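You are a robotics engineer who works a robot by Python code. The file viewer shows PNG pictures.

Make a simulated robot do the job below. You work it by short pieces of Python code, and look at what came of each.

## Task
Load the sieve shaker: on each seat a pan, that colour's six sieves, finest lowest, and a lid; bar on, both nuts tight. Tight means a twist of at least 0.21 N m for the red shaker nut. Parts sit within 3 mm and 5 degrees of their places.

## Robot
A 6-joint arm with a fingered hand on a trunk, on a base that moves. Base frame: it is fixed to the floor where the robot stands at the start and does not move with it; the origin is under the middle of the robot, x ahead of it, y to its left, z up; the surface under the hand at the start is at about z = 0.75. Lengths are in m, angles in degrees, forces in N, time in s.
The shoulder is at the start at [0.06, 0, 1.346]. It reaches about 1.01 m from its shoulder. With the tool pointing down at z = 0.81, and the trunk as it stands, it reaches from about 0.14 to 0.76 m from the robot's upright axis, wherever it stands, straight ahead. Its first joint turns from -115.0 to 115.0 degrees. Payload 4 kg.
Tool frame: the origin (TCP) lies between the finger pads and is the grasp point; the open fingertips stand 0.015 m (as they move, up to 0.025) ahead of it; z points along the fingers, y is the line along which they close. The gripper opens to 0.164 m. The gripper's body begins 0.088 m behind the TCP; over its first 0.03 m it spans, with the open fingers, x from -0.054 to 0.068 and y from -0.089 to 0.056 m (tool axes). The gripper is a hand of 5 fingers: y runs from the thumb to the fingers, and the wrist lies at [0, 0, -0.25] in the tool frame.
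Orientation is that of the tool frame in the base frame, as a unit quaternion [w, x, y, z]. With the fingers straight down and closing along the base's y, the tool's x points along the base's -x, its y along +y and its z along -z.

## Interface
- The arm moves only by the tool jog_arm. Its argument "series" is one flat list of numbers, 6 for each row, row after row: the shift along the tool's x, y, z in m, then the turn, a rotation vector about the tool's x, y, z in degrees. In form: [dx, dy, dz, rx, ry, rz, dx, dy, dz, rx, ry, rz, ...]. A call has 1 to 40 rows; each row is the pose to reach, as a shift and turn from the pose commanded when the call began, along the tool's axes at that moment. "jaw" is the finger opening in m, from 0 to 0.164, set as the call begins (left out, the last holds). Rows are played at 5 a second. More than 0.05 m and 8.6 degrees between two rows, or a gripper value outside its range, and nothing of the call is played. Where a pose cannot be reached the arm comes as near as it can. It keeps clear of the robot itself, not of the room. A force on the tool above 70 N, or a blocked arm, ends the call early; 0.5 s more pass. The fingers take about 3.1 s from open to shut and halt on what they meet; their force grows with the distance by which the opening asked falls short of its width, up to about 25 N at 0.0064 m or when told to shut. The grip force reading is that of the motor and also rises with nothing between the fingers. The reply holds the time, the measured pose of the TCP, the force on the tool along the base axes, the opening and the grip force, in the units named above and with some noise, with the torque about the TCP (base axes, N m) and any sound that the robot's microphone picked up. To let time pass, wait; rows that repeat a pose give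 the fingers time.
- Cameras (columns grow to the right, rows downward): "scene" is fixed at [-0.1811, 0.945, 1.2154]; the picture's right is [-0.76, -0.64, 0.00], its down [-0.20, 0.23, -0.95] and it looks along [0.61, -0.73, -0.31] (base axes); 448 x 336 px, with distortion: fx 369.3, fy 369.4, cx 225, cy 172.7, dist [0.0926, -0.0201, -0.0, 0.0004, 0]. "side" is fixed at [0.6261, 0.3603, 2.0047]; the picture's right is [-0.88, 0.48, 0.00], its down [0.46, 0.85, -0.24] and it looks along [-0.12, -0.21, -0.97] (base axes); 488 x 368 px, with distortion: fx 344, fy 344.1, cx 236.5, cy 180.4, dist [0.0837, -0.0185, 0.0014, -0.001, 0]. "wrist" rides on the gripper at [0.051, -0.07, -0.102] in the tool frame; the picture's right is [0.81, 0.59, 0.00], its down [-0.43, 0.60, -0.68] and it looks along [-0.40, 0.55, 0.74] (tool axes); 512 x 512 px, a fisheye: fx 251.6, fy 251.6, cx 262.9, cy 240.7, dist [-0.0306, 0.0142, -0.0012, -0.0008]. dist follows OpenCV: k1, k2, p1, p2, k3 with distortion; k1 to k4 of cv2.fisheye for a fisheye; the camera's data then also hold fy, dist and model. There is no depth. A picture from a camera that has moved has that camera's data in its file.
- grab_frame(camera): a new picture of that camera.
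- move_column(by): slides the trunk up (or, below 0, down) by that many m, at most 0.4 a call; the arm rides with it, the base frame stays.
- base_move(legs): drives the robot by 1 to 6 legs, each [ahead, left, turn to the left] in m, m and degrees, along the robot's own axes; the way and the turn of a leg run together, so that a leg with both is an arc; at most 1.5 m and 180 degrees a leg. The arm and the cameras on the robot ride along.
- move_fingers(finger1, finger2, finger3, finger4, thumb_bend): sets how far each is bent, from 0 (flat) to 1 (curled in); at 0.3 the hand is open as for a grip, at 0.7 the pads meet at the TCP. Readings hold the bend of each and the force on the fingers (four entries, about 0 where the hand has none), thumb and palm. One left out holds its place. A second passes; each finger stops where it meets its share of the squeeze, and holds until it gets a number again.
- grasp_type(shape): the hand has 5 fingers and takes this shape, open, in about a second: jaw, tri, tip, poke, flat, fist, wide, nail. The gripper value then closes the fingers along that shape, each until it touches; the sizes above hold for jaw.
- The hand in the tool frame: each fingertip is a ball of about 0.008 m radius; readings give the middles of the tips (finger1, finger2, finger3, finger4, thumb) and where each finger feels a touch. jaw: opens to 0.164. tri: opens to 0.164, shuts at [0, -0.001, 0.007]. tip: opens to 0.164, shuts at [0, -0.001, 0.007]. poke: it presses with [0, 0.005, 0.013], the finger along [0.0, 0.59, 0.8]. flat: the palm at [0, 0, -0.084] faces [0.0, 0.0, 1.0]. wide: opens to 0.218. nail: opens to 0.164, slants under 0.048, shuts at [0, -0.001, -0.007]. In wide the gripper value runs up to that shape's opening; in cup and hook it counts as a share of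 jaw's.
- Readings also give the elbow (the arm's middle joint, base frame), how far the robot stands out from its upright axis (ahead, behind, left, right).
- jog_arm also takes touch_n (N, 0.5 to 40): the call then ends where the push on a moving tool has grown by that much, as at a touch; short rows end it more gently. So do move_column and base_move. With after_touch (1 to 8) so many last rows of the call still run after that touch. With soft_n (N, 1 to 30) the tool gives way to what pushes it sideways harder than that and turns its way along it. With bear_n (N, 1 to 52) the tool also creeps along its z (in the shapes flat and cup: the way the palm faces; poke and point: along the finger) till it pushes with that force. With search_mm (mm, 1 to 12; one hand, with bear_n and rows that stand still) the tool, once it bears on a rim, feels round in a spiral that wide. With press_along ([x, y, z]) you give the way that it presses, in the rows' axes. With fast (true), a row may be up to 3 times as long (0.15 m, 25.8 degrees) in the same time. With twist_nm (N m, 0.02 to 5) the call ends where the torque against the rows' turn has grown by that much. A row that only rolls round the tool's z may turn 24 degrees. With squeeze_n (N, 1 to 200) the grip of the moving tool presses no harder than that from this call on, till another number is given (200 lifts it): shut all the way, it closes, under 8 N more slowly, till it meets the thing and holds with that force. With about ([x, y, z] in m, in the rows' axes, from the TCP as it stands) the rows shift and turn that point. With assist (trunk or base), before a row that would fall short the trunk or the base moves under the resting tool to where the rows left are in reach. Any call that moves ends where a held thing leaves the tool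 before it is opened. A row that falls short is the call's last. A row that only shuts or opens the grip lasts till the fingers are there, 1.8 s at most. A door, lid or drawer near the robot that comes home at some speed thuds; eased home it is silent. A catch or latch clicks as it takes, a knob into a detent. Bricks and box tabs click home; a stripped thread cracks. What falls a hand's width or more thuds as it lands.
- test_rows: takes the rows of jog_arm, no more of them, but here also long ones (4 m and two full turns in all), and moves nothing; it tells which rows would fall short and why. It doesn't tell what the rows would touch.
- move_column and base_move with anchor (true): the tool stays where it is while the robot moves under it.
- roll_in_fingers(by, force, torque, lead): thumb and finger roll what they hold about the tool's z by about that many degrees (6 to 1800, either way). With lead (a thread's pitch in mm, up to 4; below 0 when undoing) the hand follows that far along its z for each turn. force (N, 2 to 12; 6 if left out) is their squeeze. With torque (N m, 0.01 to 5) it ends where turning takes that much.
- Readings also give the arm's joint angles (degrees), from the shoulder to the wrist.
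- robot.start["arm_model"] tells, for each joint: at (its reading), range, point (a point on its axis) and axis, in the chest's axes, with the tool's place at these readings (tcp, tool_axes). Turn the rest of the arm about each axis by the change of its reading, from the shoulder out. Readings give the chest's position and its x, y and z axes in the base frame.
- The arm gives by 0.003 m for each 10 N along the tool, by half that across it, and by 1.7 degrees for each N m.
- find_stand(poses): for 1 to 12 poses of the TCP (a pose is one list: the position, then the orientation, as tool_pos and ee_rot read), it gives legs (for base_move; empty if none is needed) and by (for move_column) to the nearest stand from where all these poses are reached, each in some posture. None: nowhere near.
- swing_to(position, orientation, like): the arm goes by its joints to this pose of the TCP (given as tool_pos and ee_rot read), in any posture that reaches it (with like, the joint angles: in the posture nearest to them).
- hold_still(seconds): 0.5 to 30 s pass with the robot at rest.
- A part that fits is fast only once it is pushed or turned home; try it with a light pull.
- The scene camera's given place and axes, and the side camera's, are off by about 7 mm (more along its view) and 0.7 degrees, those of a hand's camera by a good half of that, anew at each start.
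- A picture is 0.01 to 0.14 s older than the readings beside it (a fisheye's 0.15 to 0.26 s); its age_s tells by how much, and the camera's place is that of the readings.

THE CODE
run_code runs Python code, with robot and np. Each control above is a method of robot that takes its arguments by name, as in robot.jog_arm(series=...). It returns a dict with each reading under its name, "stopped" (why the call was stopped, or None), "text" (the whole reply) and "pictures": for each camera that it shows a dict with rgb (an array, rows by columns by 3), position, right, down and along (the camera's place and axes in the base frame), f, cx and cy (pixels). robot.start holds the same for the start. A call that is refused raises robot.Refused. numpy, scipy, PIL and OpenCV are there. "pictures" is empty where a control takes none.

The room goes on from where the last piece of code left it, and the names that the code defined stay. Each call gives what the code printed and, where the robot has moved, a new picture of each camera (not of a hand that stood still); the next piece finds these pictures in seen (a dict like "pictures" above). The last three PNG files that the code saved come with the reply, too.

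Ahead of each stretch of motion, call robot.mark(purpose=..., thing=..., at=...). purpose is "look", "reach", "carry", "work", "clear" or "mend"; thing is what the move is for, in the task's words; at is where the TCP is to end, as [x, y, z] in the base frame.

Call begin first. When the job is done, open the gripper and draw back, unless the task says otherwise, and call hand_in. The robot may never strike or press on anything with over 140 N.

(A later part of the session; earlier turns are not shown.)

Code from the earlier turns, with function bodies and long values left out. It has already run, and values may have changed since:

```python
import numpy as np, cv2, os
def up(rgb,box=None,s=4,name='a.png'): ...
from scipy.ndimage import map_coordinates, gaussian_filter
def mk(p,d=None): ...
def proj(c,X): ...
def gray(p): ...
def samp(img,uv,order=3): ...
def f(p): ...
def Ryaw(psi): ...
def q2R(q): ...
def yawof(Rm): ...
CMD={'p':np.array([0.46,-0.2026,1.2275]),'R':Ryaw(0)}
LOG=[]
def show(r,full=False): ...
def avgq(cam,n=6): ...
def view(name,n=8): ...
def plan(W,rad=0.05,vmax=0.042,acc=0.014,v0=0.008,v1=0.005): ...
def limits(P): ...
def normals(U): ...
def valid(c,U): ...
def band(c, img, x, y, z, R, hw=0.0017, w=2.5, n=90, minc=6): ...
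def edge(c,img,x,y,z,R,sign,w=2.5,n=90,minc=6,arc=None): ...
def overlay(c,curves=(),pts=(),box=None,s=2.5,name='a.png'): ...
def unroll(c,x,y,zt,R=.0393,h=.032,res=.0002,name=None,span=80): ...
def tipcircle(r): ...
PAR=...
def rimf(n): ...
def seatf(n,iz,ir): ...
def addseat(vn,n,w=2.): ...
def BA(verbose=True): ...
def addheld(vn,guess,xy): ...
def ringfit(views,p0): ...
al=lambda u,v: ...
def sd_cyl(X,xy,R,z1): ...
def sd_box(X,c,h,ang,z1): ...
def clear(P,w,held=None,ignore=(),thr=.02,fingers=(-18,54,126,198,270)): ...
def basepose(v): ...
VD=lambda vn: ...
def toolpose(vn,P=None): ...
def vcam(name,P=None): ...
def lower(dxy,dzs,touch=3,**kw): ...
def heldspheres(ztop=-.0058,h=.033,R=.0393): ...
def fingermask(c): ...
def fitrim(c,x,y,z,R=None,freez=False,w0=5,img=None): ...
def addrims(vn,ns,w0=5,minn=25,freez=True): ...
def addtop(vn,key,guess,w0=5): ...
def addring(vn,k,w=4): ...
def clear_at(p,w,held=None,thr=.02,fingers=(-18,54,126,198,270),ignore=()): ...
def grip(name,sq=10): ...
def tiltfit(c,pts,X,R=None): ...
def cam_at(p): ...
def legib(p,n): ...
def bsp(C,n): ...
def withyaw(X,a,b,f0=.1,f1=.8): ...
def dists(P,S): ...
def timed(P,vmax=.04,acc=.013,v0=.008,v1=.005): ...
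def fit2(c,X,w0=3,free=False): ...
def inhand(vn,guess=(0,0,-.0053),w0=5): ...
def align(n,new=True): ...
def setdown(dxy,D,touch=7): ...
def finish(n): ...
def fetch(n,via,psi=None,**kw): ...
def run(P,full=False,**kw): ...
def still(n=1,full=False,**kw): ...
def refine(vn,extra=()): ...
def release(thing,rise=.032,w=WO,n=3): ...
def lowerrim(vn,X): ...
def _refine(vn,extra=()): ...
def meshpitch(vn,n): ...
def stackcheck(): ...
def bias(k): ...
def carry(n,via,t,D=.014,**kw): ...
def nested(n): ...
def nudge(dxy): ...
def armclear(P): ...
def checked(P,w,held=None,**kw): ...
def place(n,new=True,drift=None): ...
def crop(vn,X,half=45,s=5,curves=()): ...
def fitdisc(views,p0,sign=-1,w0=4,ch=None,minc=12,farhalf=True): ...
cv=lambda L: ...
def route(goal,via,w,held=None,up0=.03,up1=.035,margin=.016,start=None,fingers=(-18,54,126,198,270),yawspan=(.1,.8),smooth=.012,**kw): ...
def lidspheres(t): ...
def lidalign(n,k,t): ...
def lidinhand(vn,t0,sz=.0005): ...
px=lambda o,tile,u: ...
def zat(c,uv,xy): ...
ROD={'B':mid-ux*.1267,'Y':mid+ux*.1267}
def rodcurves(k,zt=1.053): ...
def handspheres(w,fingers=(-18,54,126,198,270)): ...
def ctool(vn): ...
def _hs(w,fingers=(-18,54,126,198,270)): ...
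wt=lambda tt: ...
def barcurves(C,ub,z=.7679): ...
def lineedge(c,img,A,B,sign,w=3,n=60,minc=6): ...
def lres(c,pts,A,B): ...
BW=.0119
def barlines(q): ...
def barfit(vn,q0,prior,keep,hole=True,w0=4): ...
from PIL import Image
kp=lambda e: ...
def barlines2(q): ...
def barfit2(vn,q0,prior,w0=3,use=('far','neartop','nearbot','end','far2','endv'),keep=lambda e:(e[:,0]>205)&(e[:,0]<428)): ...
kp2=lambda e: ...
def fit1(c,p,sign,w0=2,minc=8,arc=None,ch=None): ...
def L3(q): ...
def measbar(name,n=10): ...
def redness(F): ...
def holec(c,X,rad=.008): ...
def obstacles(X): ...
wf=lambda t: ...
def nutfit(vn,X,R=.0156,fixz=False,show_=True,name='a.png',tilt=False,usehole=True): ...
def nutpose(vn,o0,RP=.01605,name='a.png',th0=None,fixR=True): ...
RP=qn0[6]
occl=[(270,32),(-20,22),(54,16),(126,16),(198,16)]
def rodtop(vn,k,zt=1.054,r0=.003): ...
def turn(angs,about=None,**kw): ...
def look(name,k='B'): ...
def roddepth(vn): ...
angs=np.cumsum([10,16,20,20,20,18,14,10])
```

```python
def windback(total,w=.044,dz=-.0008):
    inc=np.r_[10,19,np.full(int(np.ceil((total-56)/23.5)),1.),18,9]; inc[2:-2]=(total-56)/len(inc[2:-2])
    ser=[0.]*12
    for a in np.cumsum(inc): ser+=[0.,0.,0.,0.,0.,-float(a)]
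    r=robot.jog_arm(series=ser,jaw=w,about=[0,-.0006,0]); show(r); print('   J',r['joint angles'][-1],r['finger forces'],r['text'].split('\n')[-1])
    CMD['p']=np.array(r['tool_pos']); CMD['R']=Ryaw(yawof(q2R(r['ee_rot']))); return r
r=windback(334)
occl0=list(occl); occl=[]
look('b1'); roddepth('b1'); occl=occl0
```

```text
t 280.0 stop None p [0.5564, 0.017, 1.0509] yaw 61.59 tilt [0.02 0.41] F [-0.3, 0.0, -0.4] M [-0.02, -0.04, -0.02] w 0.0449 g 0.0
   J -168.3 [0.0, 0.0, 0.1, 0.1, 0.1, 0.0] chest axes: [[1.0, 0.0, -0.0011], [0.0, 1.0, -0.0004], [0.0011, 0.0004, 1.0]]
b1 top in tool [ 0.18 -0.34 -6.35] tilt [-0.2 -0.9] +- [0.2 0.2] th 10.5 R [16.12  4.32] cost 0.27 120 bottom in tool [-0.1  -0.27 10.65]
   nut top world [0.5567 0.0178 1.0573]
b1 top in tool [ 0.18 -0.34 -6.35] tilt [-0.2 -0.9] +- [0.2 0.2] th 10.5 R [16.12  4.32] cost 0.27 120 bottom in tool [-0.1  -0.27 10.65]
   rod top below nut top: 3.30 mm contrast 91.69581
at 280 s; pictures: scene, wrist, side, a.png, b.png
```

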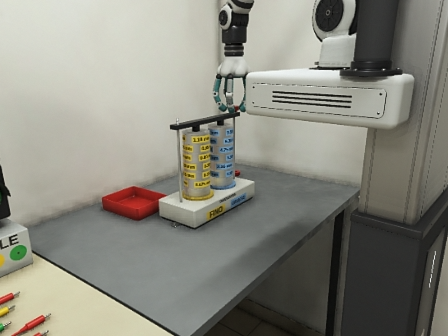

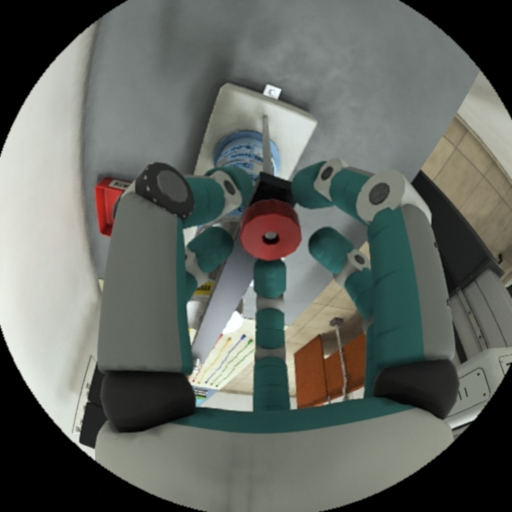

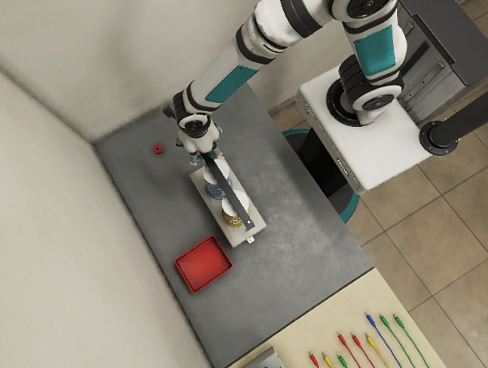

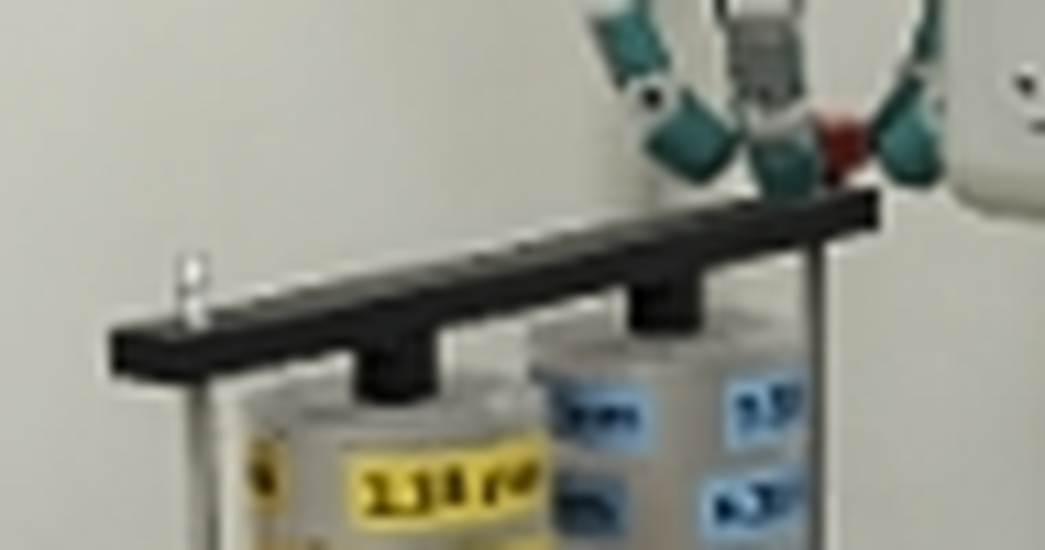

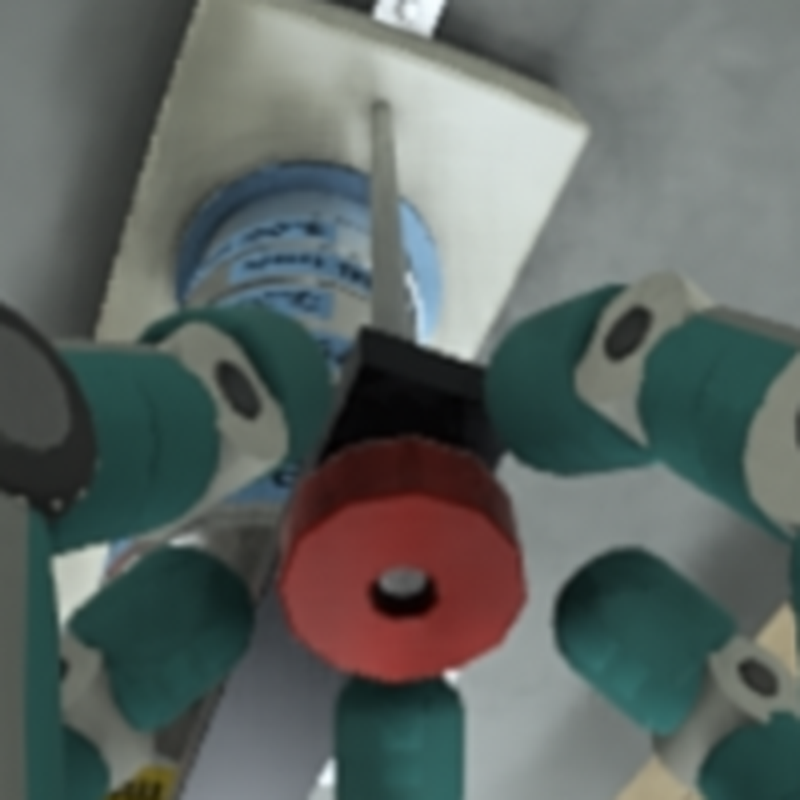

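```python
def regrip(dz=.0012,n=4,**kw):
    r=robot.jog_arm(series=[0.,0.,-dz,0.,0.,0.]*n,jaw=0,**kw); show(r); print('   ',r['finger forces']); CMD['p']=np.array(r['tool_pos']); return r
def ramp(total,v=20.):
    a=[8,15] if v>15 else [v*.6]; b=[14,8] if v>15 else []
    n=int(np.ceil((total-sum(a)-sum(b))/v)); return np.cumsum(a+[(total-sum(a)-sum(b))/n]*n+b)
regrip()
r=turn(ramp(334,20),about=[0,-.0006,0],bear_n=3,twist_nm=.16)
look('t3'); roddepth('t3')
```

```text
t 281.2 stop None p [0.5548, 0.0182, 1.0526] yaw 61.18 tilt [-0.08  0.35] F [0.1, -1.4, 0.1] M [-0.02, -0.01, -0.01] w 0.0266 g 21.8
    [5.6, 5.1, 5.7, 5.1, 5.9, 0.0]
t 286.2 stop None p [0.5557, 0.0177, 1.0491] yaw 86.60 tilt [0.08 0.08] F [0.3, -2.6, 2.8] M [0.02, -0.01, 0.04] w 0.0268 g 22.1
finger forces: [21.6, 19.2, 23.5, 22.6, 23.8, 0.1]
fingertips: [[0.0184, -0.0069, 0.0058], [0.0109, 0.0155, 0.006], [-0.0106, 0.0157, 0.0058], [-0.0184, -0.0066, 0.0064], [-0.0003, -0.0228, 0.0061]]
touch: [[0.0138, -0.0041, 0.0064], [0.0094, 0.0106, 0.0065], [-0.0099, 0.0108, 0.0057], [-0.015, -0.0052, 0.0054], [-0.0013, -0.0165, 0.0058]]
joint angles: [17.2, 17.4, 0.0, 126.4, 0.0, 36.3, 166.2]
joints allow a turn about the tool's z of: [0.0, -330.0]
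   turned 334.3 moved [ 0.9 -0.5 -3.5]
t3 top in tool [ 0.13 -1.58 -7.4 ] tilt [-0.   0.6] +- [0.3 0.6] th 11.7 R [16.12  4.29] cost 0.38 53 bottom in tool [ 0.32 -1.57  9.6 ]
   nut top world [0.5576 0.0175 1.057 ]
t3 top in tool [ 0.13 -1.58 -7.4 ] tilt [-0.   0.6] +- [0.3 0.6] th 11.7 R [16.12  4.29] cost 0.38 53 bottom in tool [ 0.32 -1.57  9.6 ]
   rod top below nut top: 1.90 mm contrast 92.669075
at 286 s; pictures: scene, wrist, side, a.png, b.png
```

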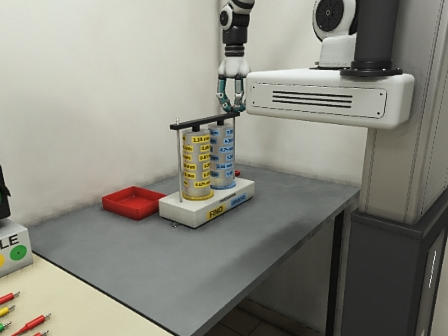

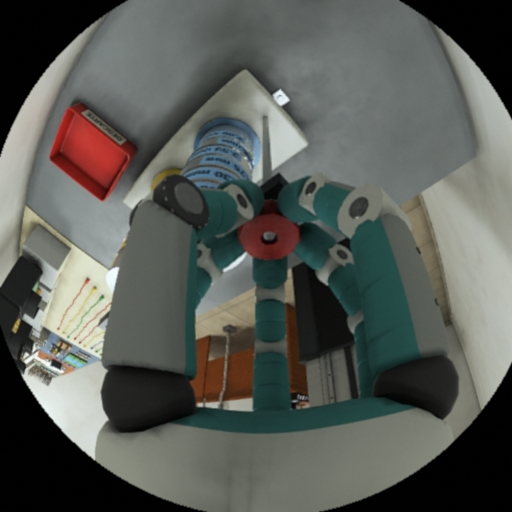

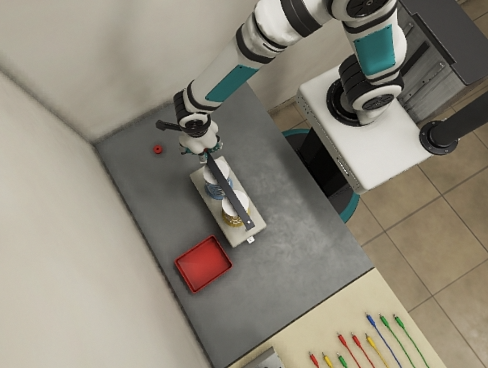

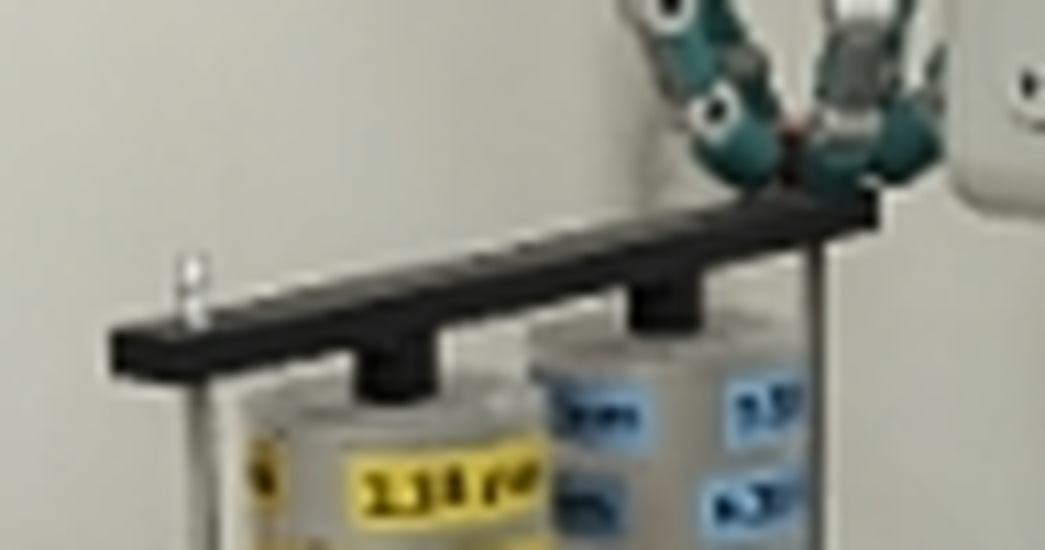

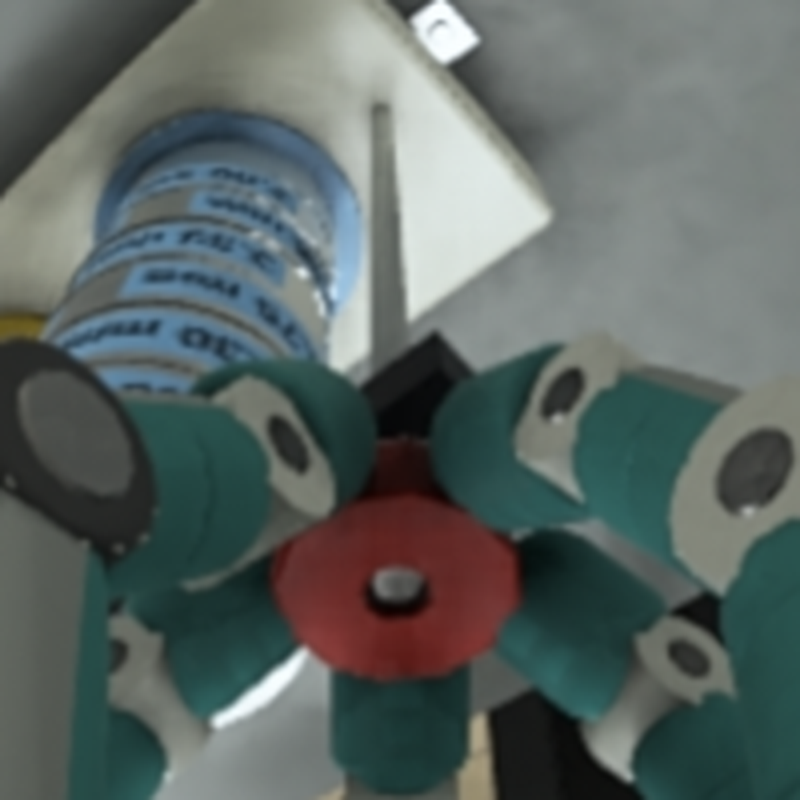

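```python
def windback(total,w=.044,dz=.0025):
    inc=np.r_[10,19,np.full(int(np.ceil((total-56)/23.5)),1.),18,9]; inc[2:-2]=(total-56)/len(inc[2:-2])
    ser=[0.]*6+[0.,0.,-dz,0.,0.,0.]
    for a in np.cumsum(inc): ser+=[0.,0.,-dz,0.,0.,-float(a)]
    r=robot.jog_arm(series=ser,jaw=w,about=[0,-.0006,0]); show(r); print('   J',r['joint angles'][-1],r['finger forces'])
    CMD['p']=np.array(r['tool_pos']); CMD['R']=Ryaw(yawof(q2R(r['ee_rot']))); return r
r=windback(334,dz=.003)
occl=[]; q,C=look('b2'); roddepth('b2'); occl=occl0
```

```text
t 291.1 stop None p [0.5562, 0.0178, 1.0523] yaw 61.08 tilt [0.02 0.41] F [-0.2, -0.1, 0.6] M [-0.03, 0.0, 0.02] w 0.0436 g 0.1
   J -168.2 [0.0, 0.0, 0.1, 0.0, 0.0, 0.1]
b2 top in tool [ 0.18 -0.03 -3.64] tilt [ 0.3 -1.1] +- [0.2 0.2] th 13.8 R [16.12  4.38] cost 0.21 116 bottom in tool [-0.14 -0.12 13.36]
   nut top world [0.5567 0.0176 1.056 ]
b2 top in tool [ 0.18 -0.03 -3.64] tilt [ 0.3 -1.1] +- [0.2 0.2] th 13.8 R [16.12  4.38] cost 0.21 116 bottom in tool [-0.14 -0.12 13.36]
   rod top below nut top: 2.00 mm contrast 138.50911
at 291 s; pictures: scene, wrist, side, a.png, b.png
```

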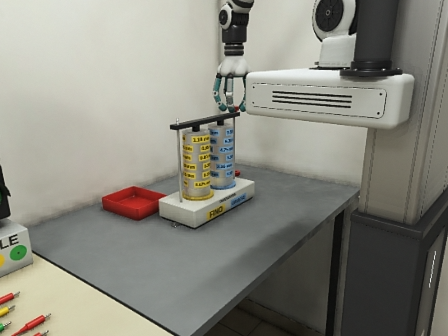

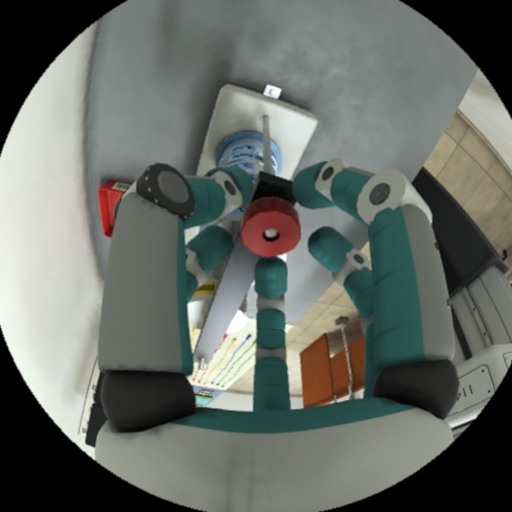

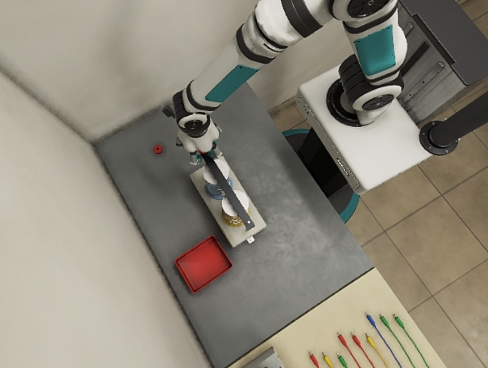

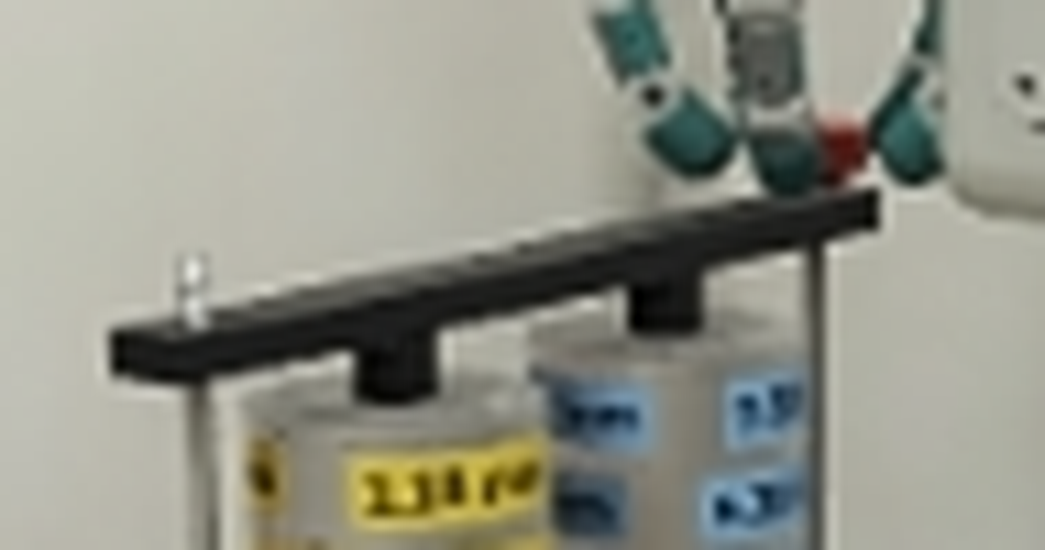

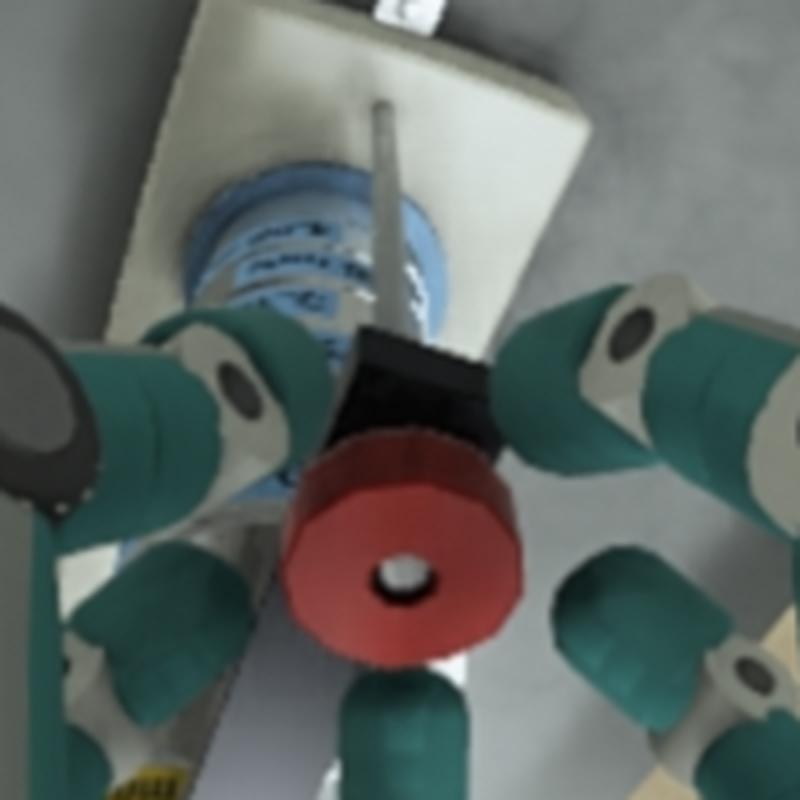

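```python
regrip(dz=0)
r=turn(ramp(334,16),about=[0,-.0005,0],bear_n=2.5,twist_nm=.16)
look('t4'); roddepth('t4')
```

```text
t 292.8 stop None p [0.5569, 0.0173, 1.052] yaw 61.02 tilt [-0.12  0.2 ] F [2.7, 0.8, 0.1] M [0.02, -0.04, 0.02] w 0.0261 g 22.5
    [19.2, 18.1, 19.1, 20.3, 20.1, 0.1]
t 297.8 stop None p [0.5556, 0.0182, 1.0506] yaw 87.08 tilt [0.25 0.07] F [3.3, 0.6, 2.5] M [0.0, -0.06, 0.02] w 0.026 g 22.6
finger forces: [19.9, 20.6, 21.2, 22.4, 21.9, 0.0]
fingertips: [[0.019, -0.0058, 0.005], [0.0122, 0.0161, 0.0066], [-0.011, 0.0144, 0.0065], [-0.0195, -0.0071, 0.0072], [0.0008, -0.0197, 0.0058]]
touch: [[0.0135, -0.0049, 0.0059], [0.0081, 0.013, 0.0064], [-0.009, 0.0116, 0.0048], [-0.0149, -0.0035, 0.0063], [0.001, -0.0151, 0.006]]
joint angles: [17.3, 17.3, 0.0, 126.4, 0.4, 36.2, 165.3]
joints allow a turn about the tool's z of: [0.0, -340.0]
   turned 333.4 moved [-1.3  0.9 -1.4]
t4 top in tool [ 1.03 -0.65 -6.45] tilt [0.6 0.1] +- [0.3 0.5] th 14.2 R [16.12  4.38] cost 0.23 51 bottom in tool [ 1.07 -0.83 10.55]
   nut top world [0.557  0.0165 1.057 ]
t4 top in tool [ 1.03 -0.65 -6.45] tilt [0.6 0.1] +- [0.3 0.5] th 14.2 R [16.12  4.38] cost 0.23 51 bottom in tool [ 1.07 -0.83 10.55]
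   rod top below nut top: 0.80 mm contrast 110.04113
at 298 s; pictures: scene, wrist, side, a.png, b.png
```

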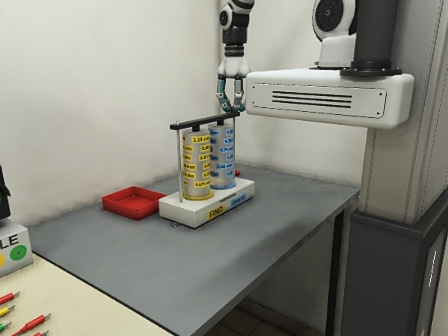

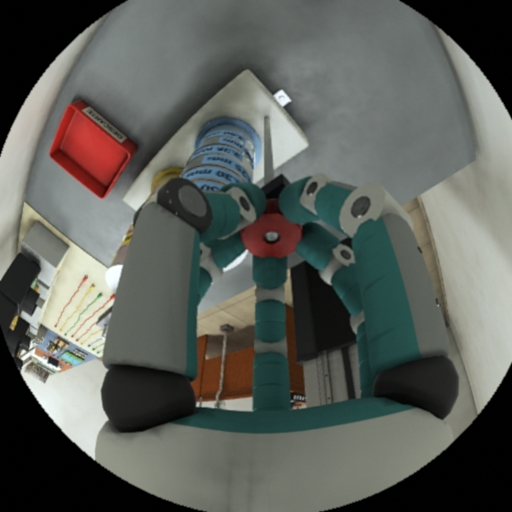

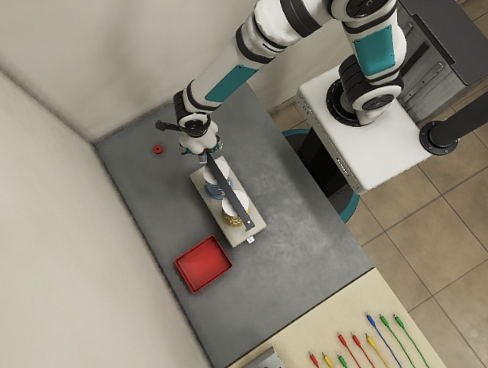

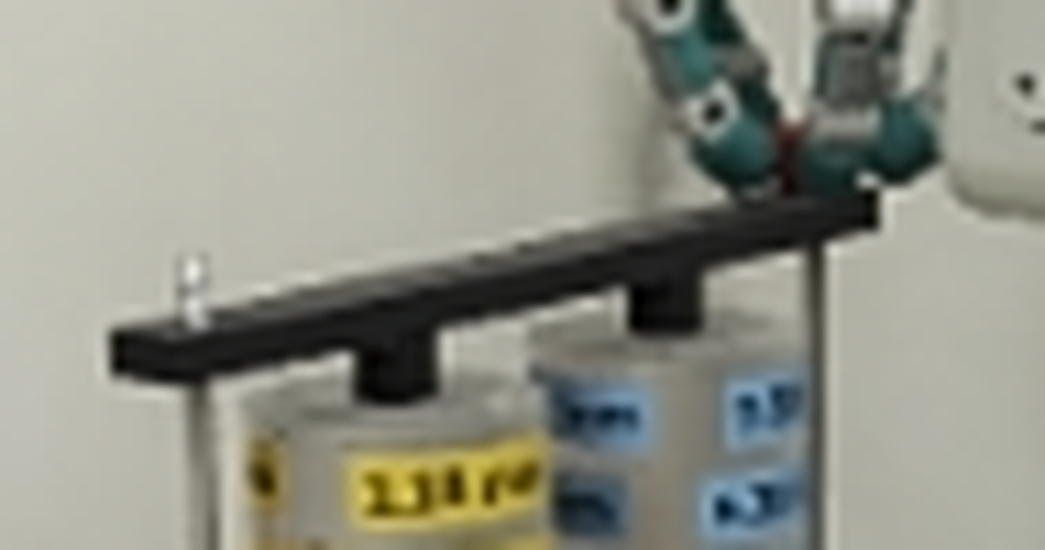

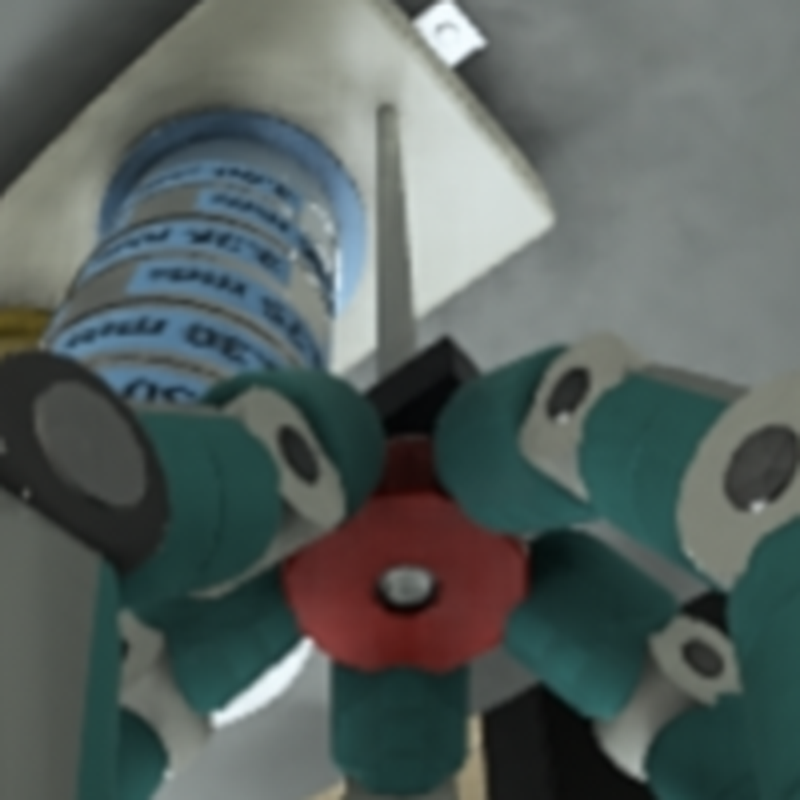

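```python
def barend(SC):
    img=gaussian_filter(gray(SC),.4); ub=np.array([np.cos(np.radians(92.9)),np.sin(np.radians(92.9)),0]); nb=np.array([ub[1],-ub[0],0]); C=np.array([.551,.1449,1.027]); out=[]
    for s0,s1 in((.075,.11),(-.015,.02),(-.115,-.085)):
        A,B=C-nb*BW+ub*s0,C-nb*BW+ub*s1; X=np.linspace(A,B,20); dz=np.arange(-.008,.006,.0001)
        pr=np.array([samp(img,proj(SC,X+[0,0,d]),3).mean() for d in dz]); out.append(round(float(dz[np.gradient(pr).argmin()]*1e3),1))
    return out
for vn in('t1','t2','b1','t3','b2','t4'): print(vn,barend(VD(vn)['scene']))
r=windback(333,dz=.0022)
occl=[]; q,C=look('b3'); roddepth('b3'); occl=occl0; print(barend(VD('b3')['scene']))
Image.fromarray(np.hstack([np.array(Image.fromarray(VD(vn)['scene']['rgb']).crop((224,99,246,121)).resize((440,440),Image.BICUBIC)) for vn in('b1','b2','b3')])).save('c.png')
```

```text
t1 [-1.3, -1.2, -1.3]
t2 [-1.3, -1.2, -1.3]
b1 [-1.3, -1.2, -1.3]
t3 [-1.3, -1.2, -1.3]
b2 [-1.3, -1.2, -1.3]
t4 [-1.3, -1.2, -1.3]
t 303.0 stop None p [0.5556, 0.0199, 1.0518] yaw 60.16 tilt [0.08 0.31] F [-0.6, -0.1, 0.6] M [-0.02, 0.0, 0.0] w 0.0449 g 0.0
   J -167.2 [0.0, 0.1, 0.1, 0.0, 0.0, 0.1]
b3 top in tool [ 0.27  0.13 -3.85] tilt [ 0.3 -0.9] +- [0.2 0.2] th -11.3 R [16.12  4.48] cost 0.25 117 bottom in tool [ 0.01  0.04 13.15]
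   nut top world [0.5561 0.0196 1.0557]
b3 top in tool [ 0.27  0.13 -3.85] tilt [ 0.3 -0.9] +- [0.2 0.2] th -11.3 R [16.12  4.48] cost 0.25 117 bottom in tool [ 0.01  0.04 13.15]
   rod top below nut top: 0.50 mm contrast 171.02702
[-1.3, -1.2, -1.3]
at 303 s; pictures: scene, wrist, side, a.png, b.png, c.png
```

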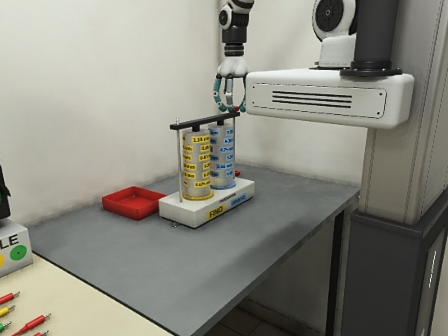

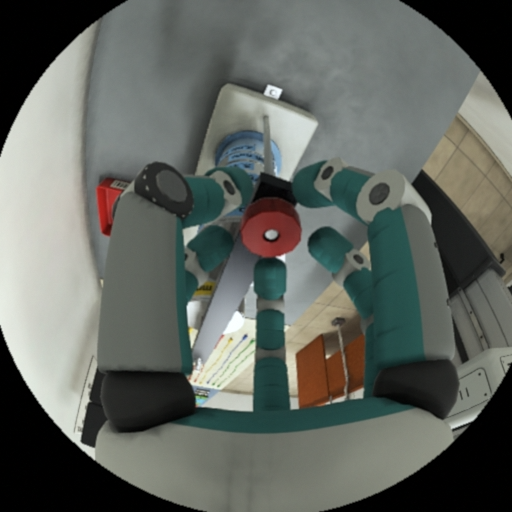

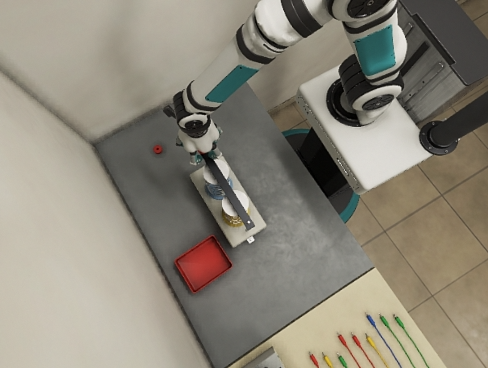

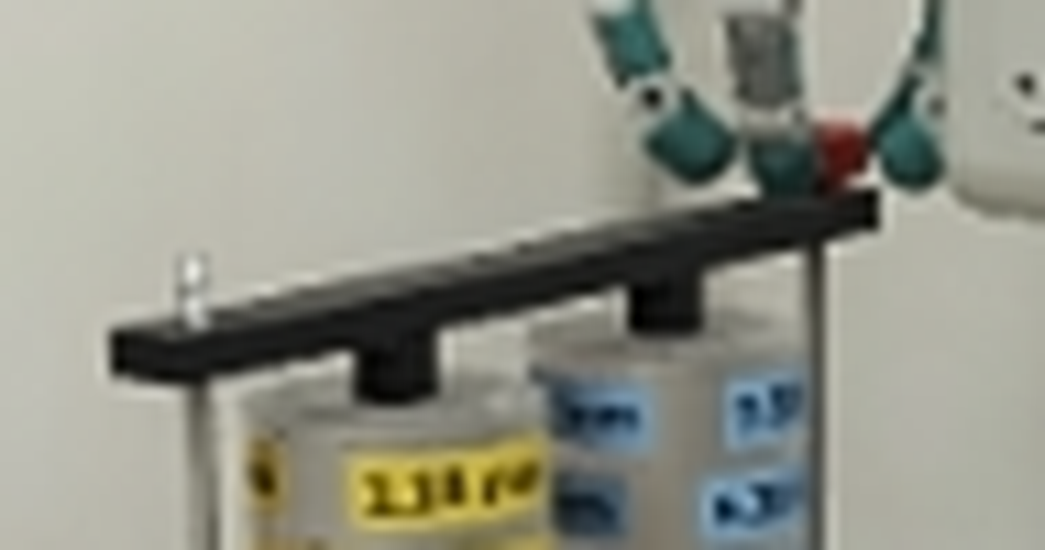

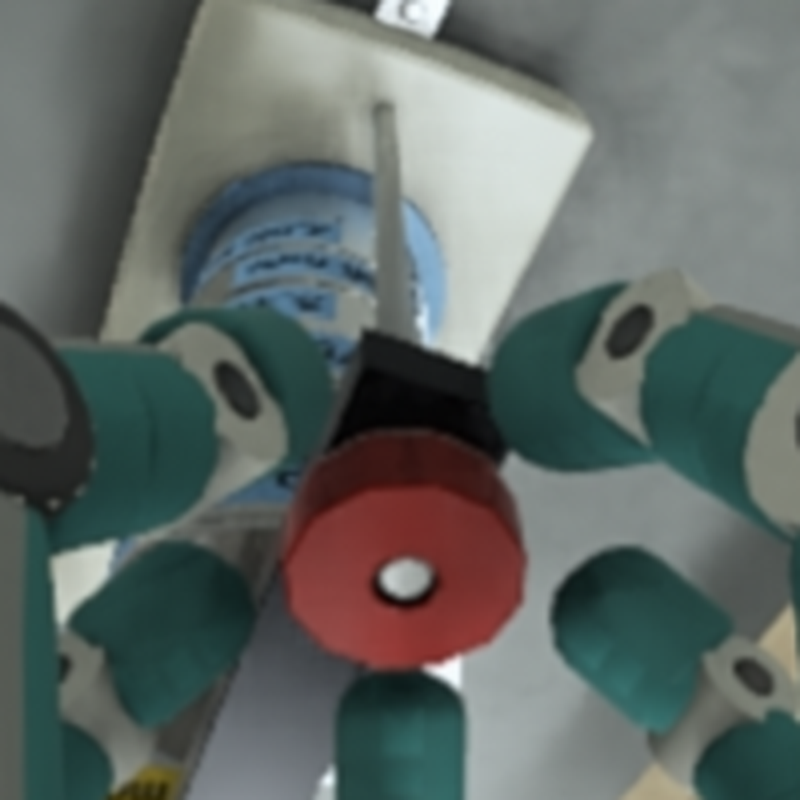

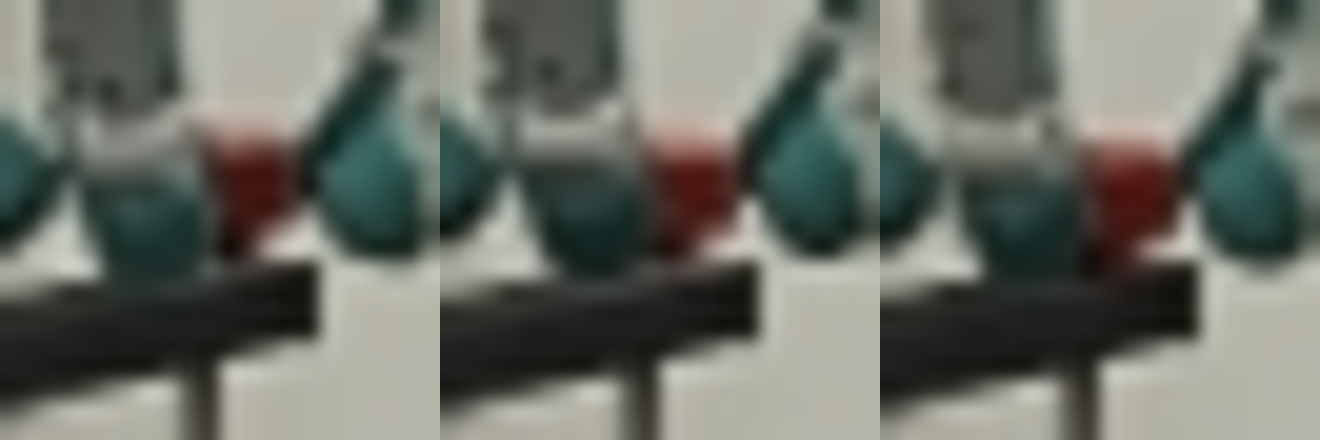

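```python
regrip(dz=0.0003)
r=turn(ramp(170,9),about=[0,-.0003,0],bear_n=2.5,twist_nm=.16)
look('t5'); roddepth('t5'); print(barend(VD('t5')['scene']))
```

```text
t 304.7 stop None p [0.5573, 0.0177, 1.0506] yaw 60.00 tilt [-0.02  0.26] F [1.8, -1.1, -1.6] M [-0.02, -0.01, 0.0] w 0.0254 g 22.3
    [20.0, 19.8, 18.5, 19.9, 19.9, 0.1]
t 309.2 stop None p [0.5574, 0.0177, 1.0486] yaw -110.11 tilt [-0.1   0.35] F [1.8, -1.6, 1.9] M [0.0, -0.04, 0.04] w 0.0256 g 21.9
finger forces: [22.1, 23.2, 21.4, 21.0, 19.7, 0.0]
fingertips: [[0.0188, -0.0064, 0.0066], [0.012, 0.0158, 0.0068], [-0.0122, 0.0158, 0.0053], [-0.019, -0.0059, 0.0059], [0.0, -0.0188, 0.0051]]
touch: [[0.0156, -0.0043, 0.006], [0.009, 0.0122, 0.0059], [-0.0093, 0.0141, 0.006], [-0.0139, -0.0053, 0.0056], [-0.0013, -0.014, 0.0064]]
joint angles: [17.1, 17.6, 0.0, 126.2, -0.1, 36.5, 3.2]
joints allow a turn about the tool's z of: [170.0, -170.0]
   turned 170.2 moved [ 0.1  0.  -2. ]
t5 top in tool [ 0.32  0.51 -4.96] tilt [-0.5 -0.2] +- [0.3 0.4] th -11.4 R [16.12  4.49] cost 0.21 52 bottom in tool [ 0.25  0.65 12.04]
   nut top world [0.5572 0.0184 1.0542]
t5 top in tool [ 0.32  0.51 -4.96] tilt [-0.5 -0.2] +- [0.3 0.4] th -11.4 R [16.12  4.49] cost 0.21 52 bottom in tool [ 0.25  0.65 12.04]
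   rod top below nut top: -0.00 mm contrast 107.51491
[-1.3, -1.2, -1.3]
at 309 s; pictures: scene, wrist, side, a.png, b.png
```

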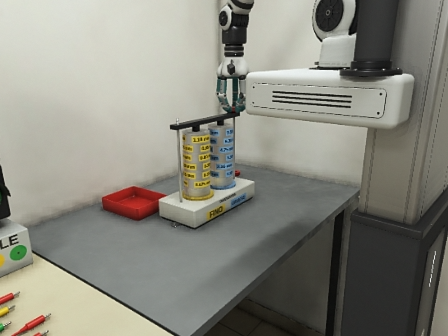

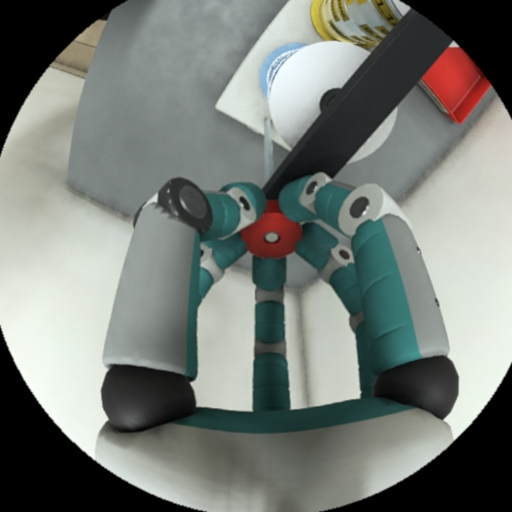

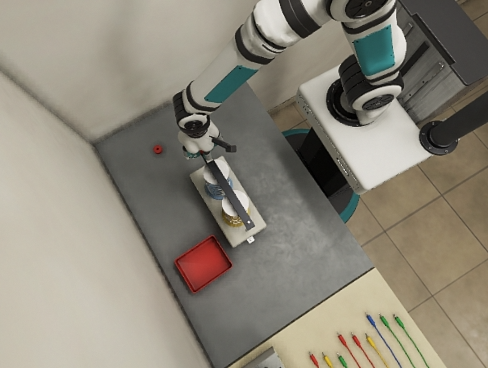

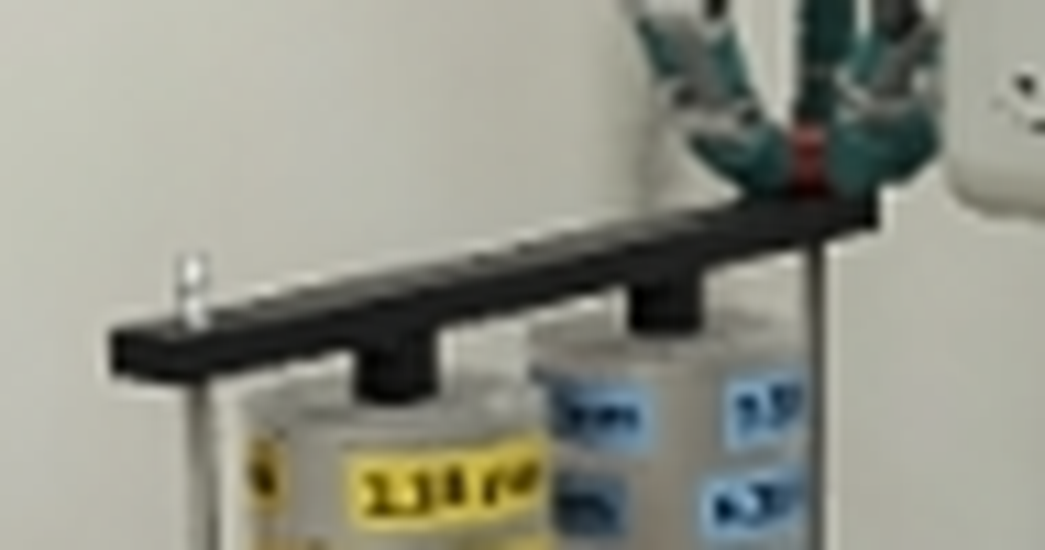

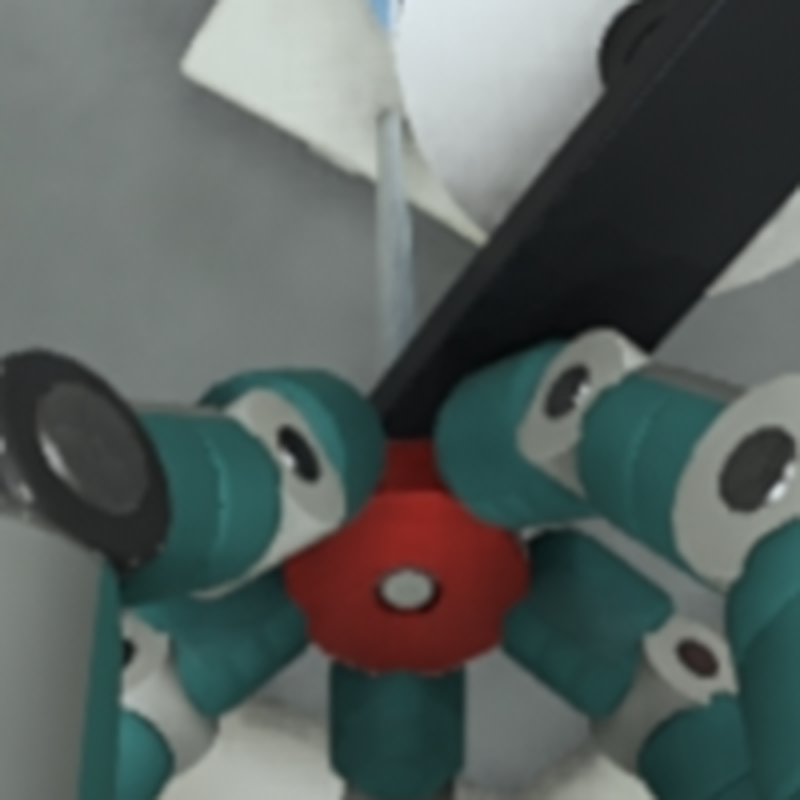

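```python
r=turn(ramp(162,8),about=[0,-.0002,0],bear_n=2.5,twist_nm=.16)
look('t6'); roddepth('t6'); print(barend(VD('t6')['scene']))
```

```text
t 313.8 stop None p [0.5576, 0.0179, 1.0481] yaw 87.89 tilt [-0.08 -0.08] F [3.1, 0.1, 1.3] M [-0.02, -0.03, 0.06] w 0.0256 g 22.1
finger forces: [24.1, 22.0, 20.7, 21.4, 21.9, 0.1]
fingertips: [[0.0188, -0.0064, 0.0066], [0.012, 0.0158, 0.0068], [-0.0121, 0.017, 0.0057], [-0.018, -0.0056, 0.0057], [0.0, -0.0188, 0.0051]]
touch: [[0.0158, -0.0033, 0.0056], [0.0091, 0.0123, 0.0057], [-0.0087, 0.0134, 0.0053], [-0.0142, -0.0054, 0.0064], [-0.0008, -0.0146, 0.0058]]
joint angles: [17.1, 17.4, 0.0, 126.5, 0.0, 35.9, 164.8]
joints allow a turn about the tool's z of: [0.0, -330.0]
   turned 161.6 moved [ 0.2  0.2 -0.5]
t6 top in tool [ 0.95  0.03 -5.88] tilt [ 0.5 -0.8] +- [0.3 0.4] th 17.7 R [16.12  4.51] cost 0.28 51 bottom in tool [ 0.72 -0.1  11.11]
   nut top world [0.5576 0.0177 1.0539]
t6 top in tool [ 0.95  0.03 -5.88] tilt [ 0.5 -0.8] +- [0.3 0.4] th 17.7 R [16.12  4.51] cost 0.28 51 bottom in tool [ 0.72 -0.1  11.11]
   rod top below nut top: -0.10 mm contrast 97.5064
[-1.2, -1.2, -1.4]
at 314 s; pictures: scene, wrist, side, a.png, b.png
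```

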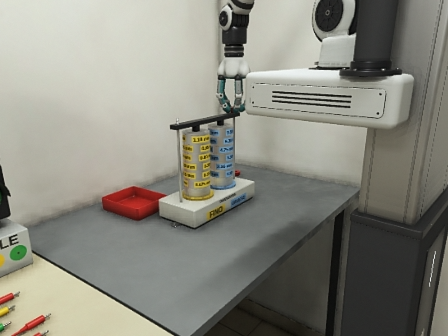

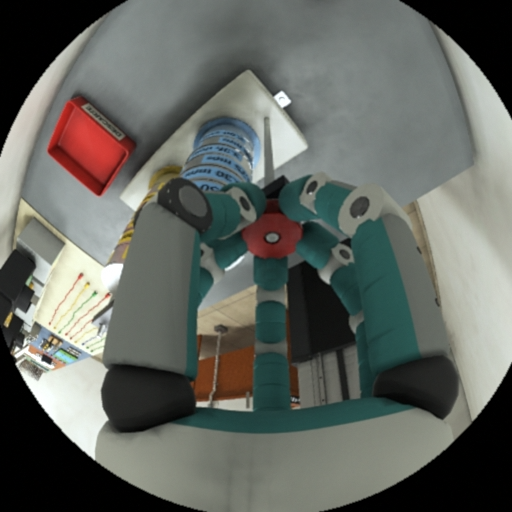

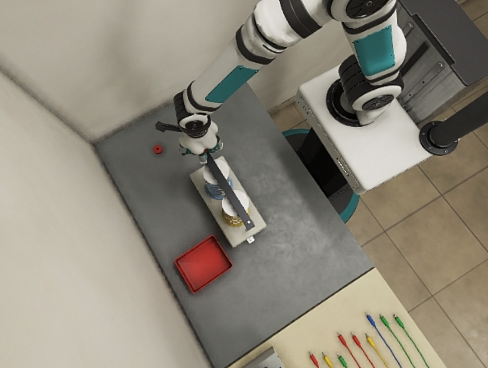

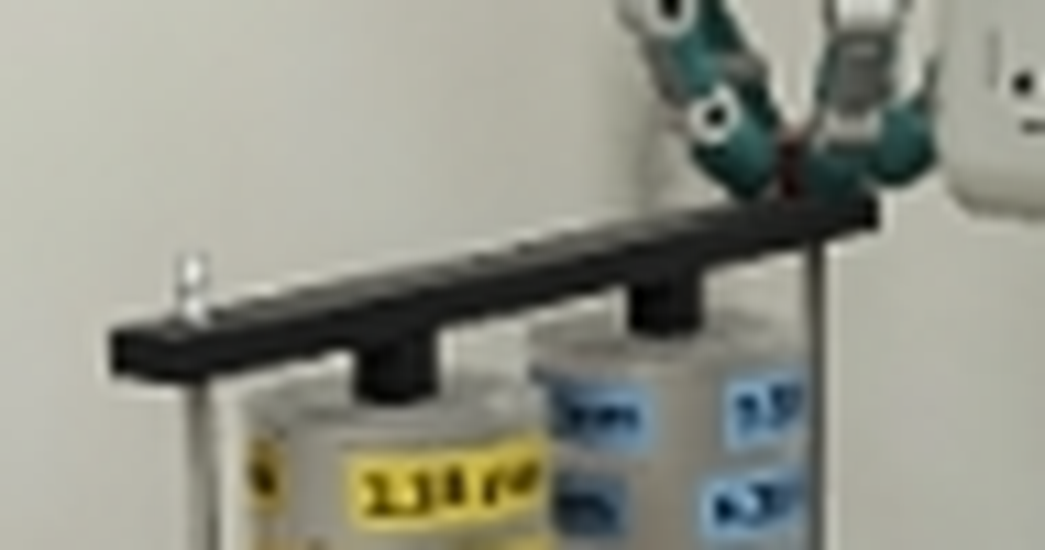

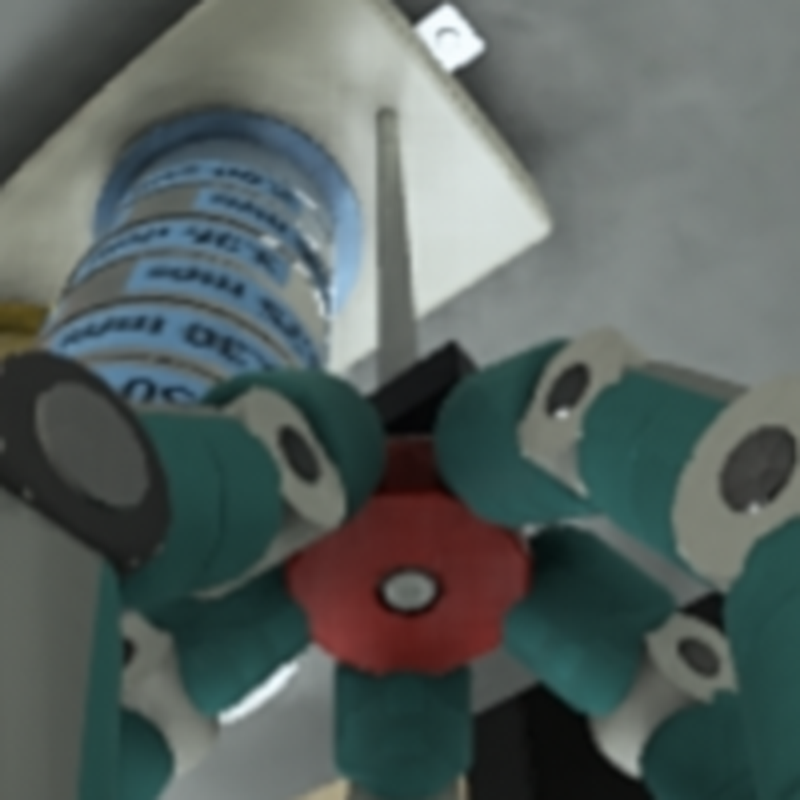

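```python
def barend2(SC):
    img=gaussian_filter(gray(SC),.7); ub=np.array([np.cos(np.radians(92.9)),np.sin(np.radians(92.9)),0]); nb=np.array([ub[1],-ub[0],0]); C=np.array([.551,.1449,1.0257]); out=[]
    for s0,s1,off,top in((.08,.115,-1,0),(.03,.105,1,.012),(-.015,.02,-1,0),(-.115,-.085,-1,0)):
        A,B=C+off*nb*BW+ub*s0+[0,0,top],C+off*nb*BW+ub*s1+[0,0,top]; X=np.linspace(A,B,40); dz=np.arange(-.007,.007,.0001)
        pr=np.array([samp(img,proj(SC,X+[0,0,d]),3).mean() for d in dz]); g=abs(np.gradient(pr)); g=np.clip(g-g.max()*.5,0,None); out.append(round(float((g*dz).sum()/g.sum()*1e3),2))
    return out
SCn=mk(avgq('scene',40),PAR['scene'])
for vn in('t1','t3','b2','t4','b3','t5','t6'): print(vn,barend2(VD(vn)['scene']))
print(barend2(SCn))
ref=np.mean([VD(vn)['scene']['f32'] for vn in('t3','t4','t5')],0)
d=(SCn['f32']-ref).mean(2)[100:150,160:255]
Image.fromarray((128+d*8).clip(0,255).astype(np.uint8)).resize((950,500),Image.NEAREST).save('a.png')
```

```text
t1 [0.19, -1.37, 0.34, -0.04]
t3 [0.19, -1.37, 0.38, -0.01]
b2 [0.19, -1.39, 0.33, -0.03]
t4 [0.19, -1.37, 0.37, -0.02]
b3 [0.2, -1.38, 0.34, -0.02]
t5 [0.18, -1.36, 0.36, -0.03]
t6 [0.27, -1.25, 0.35, -0.11]
[0.27, -1.25, 0.35, -0.11]
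at 314 s; pictures: a.png
```

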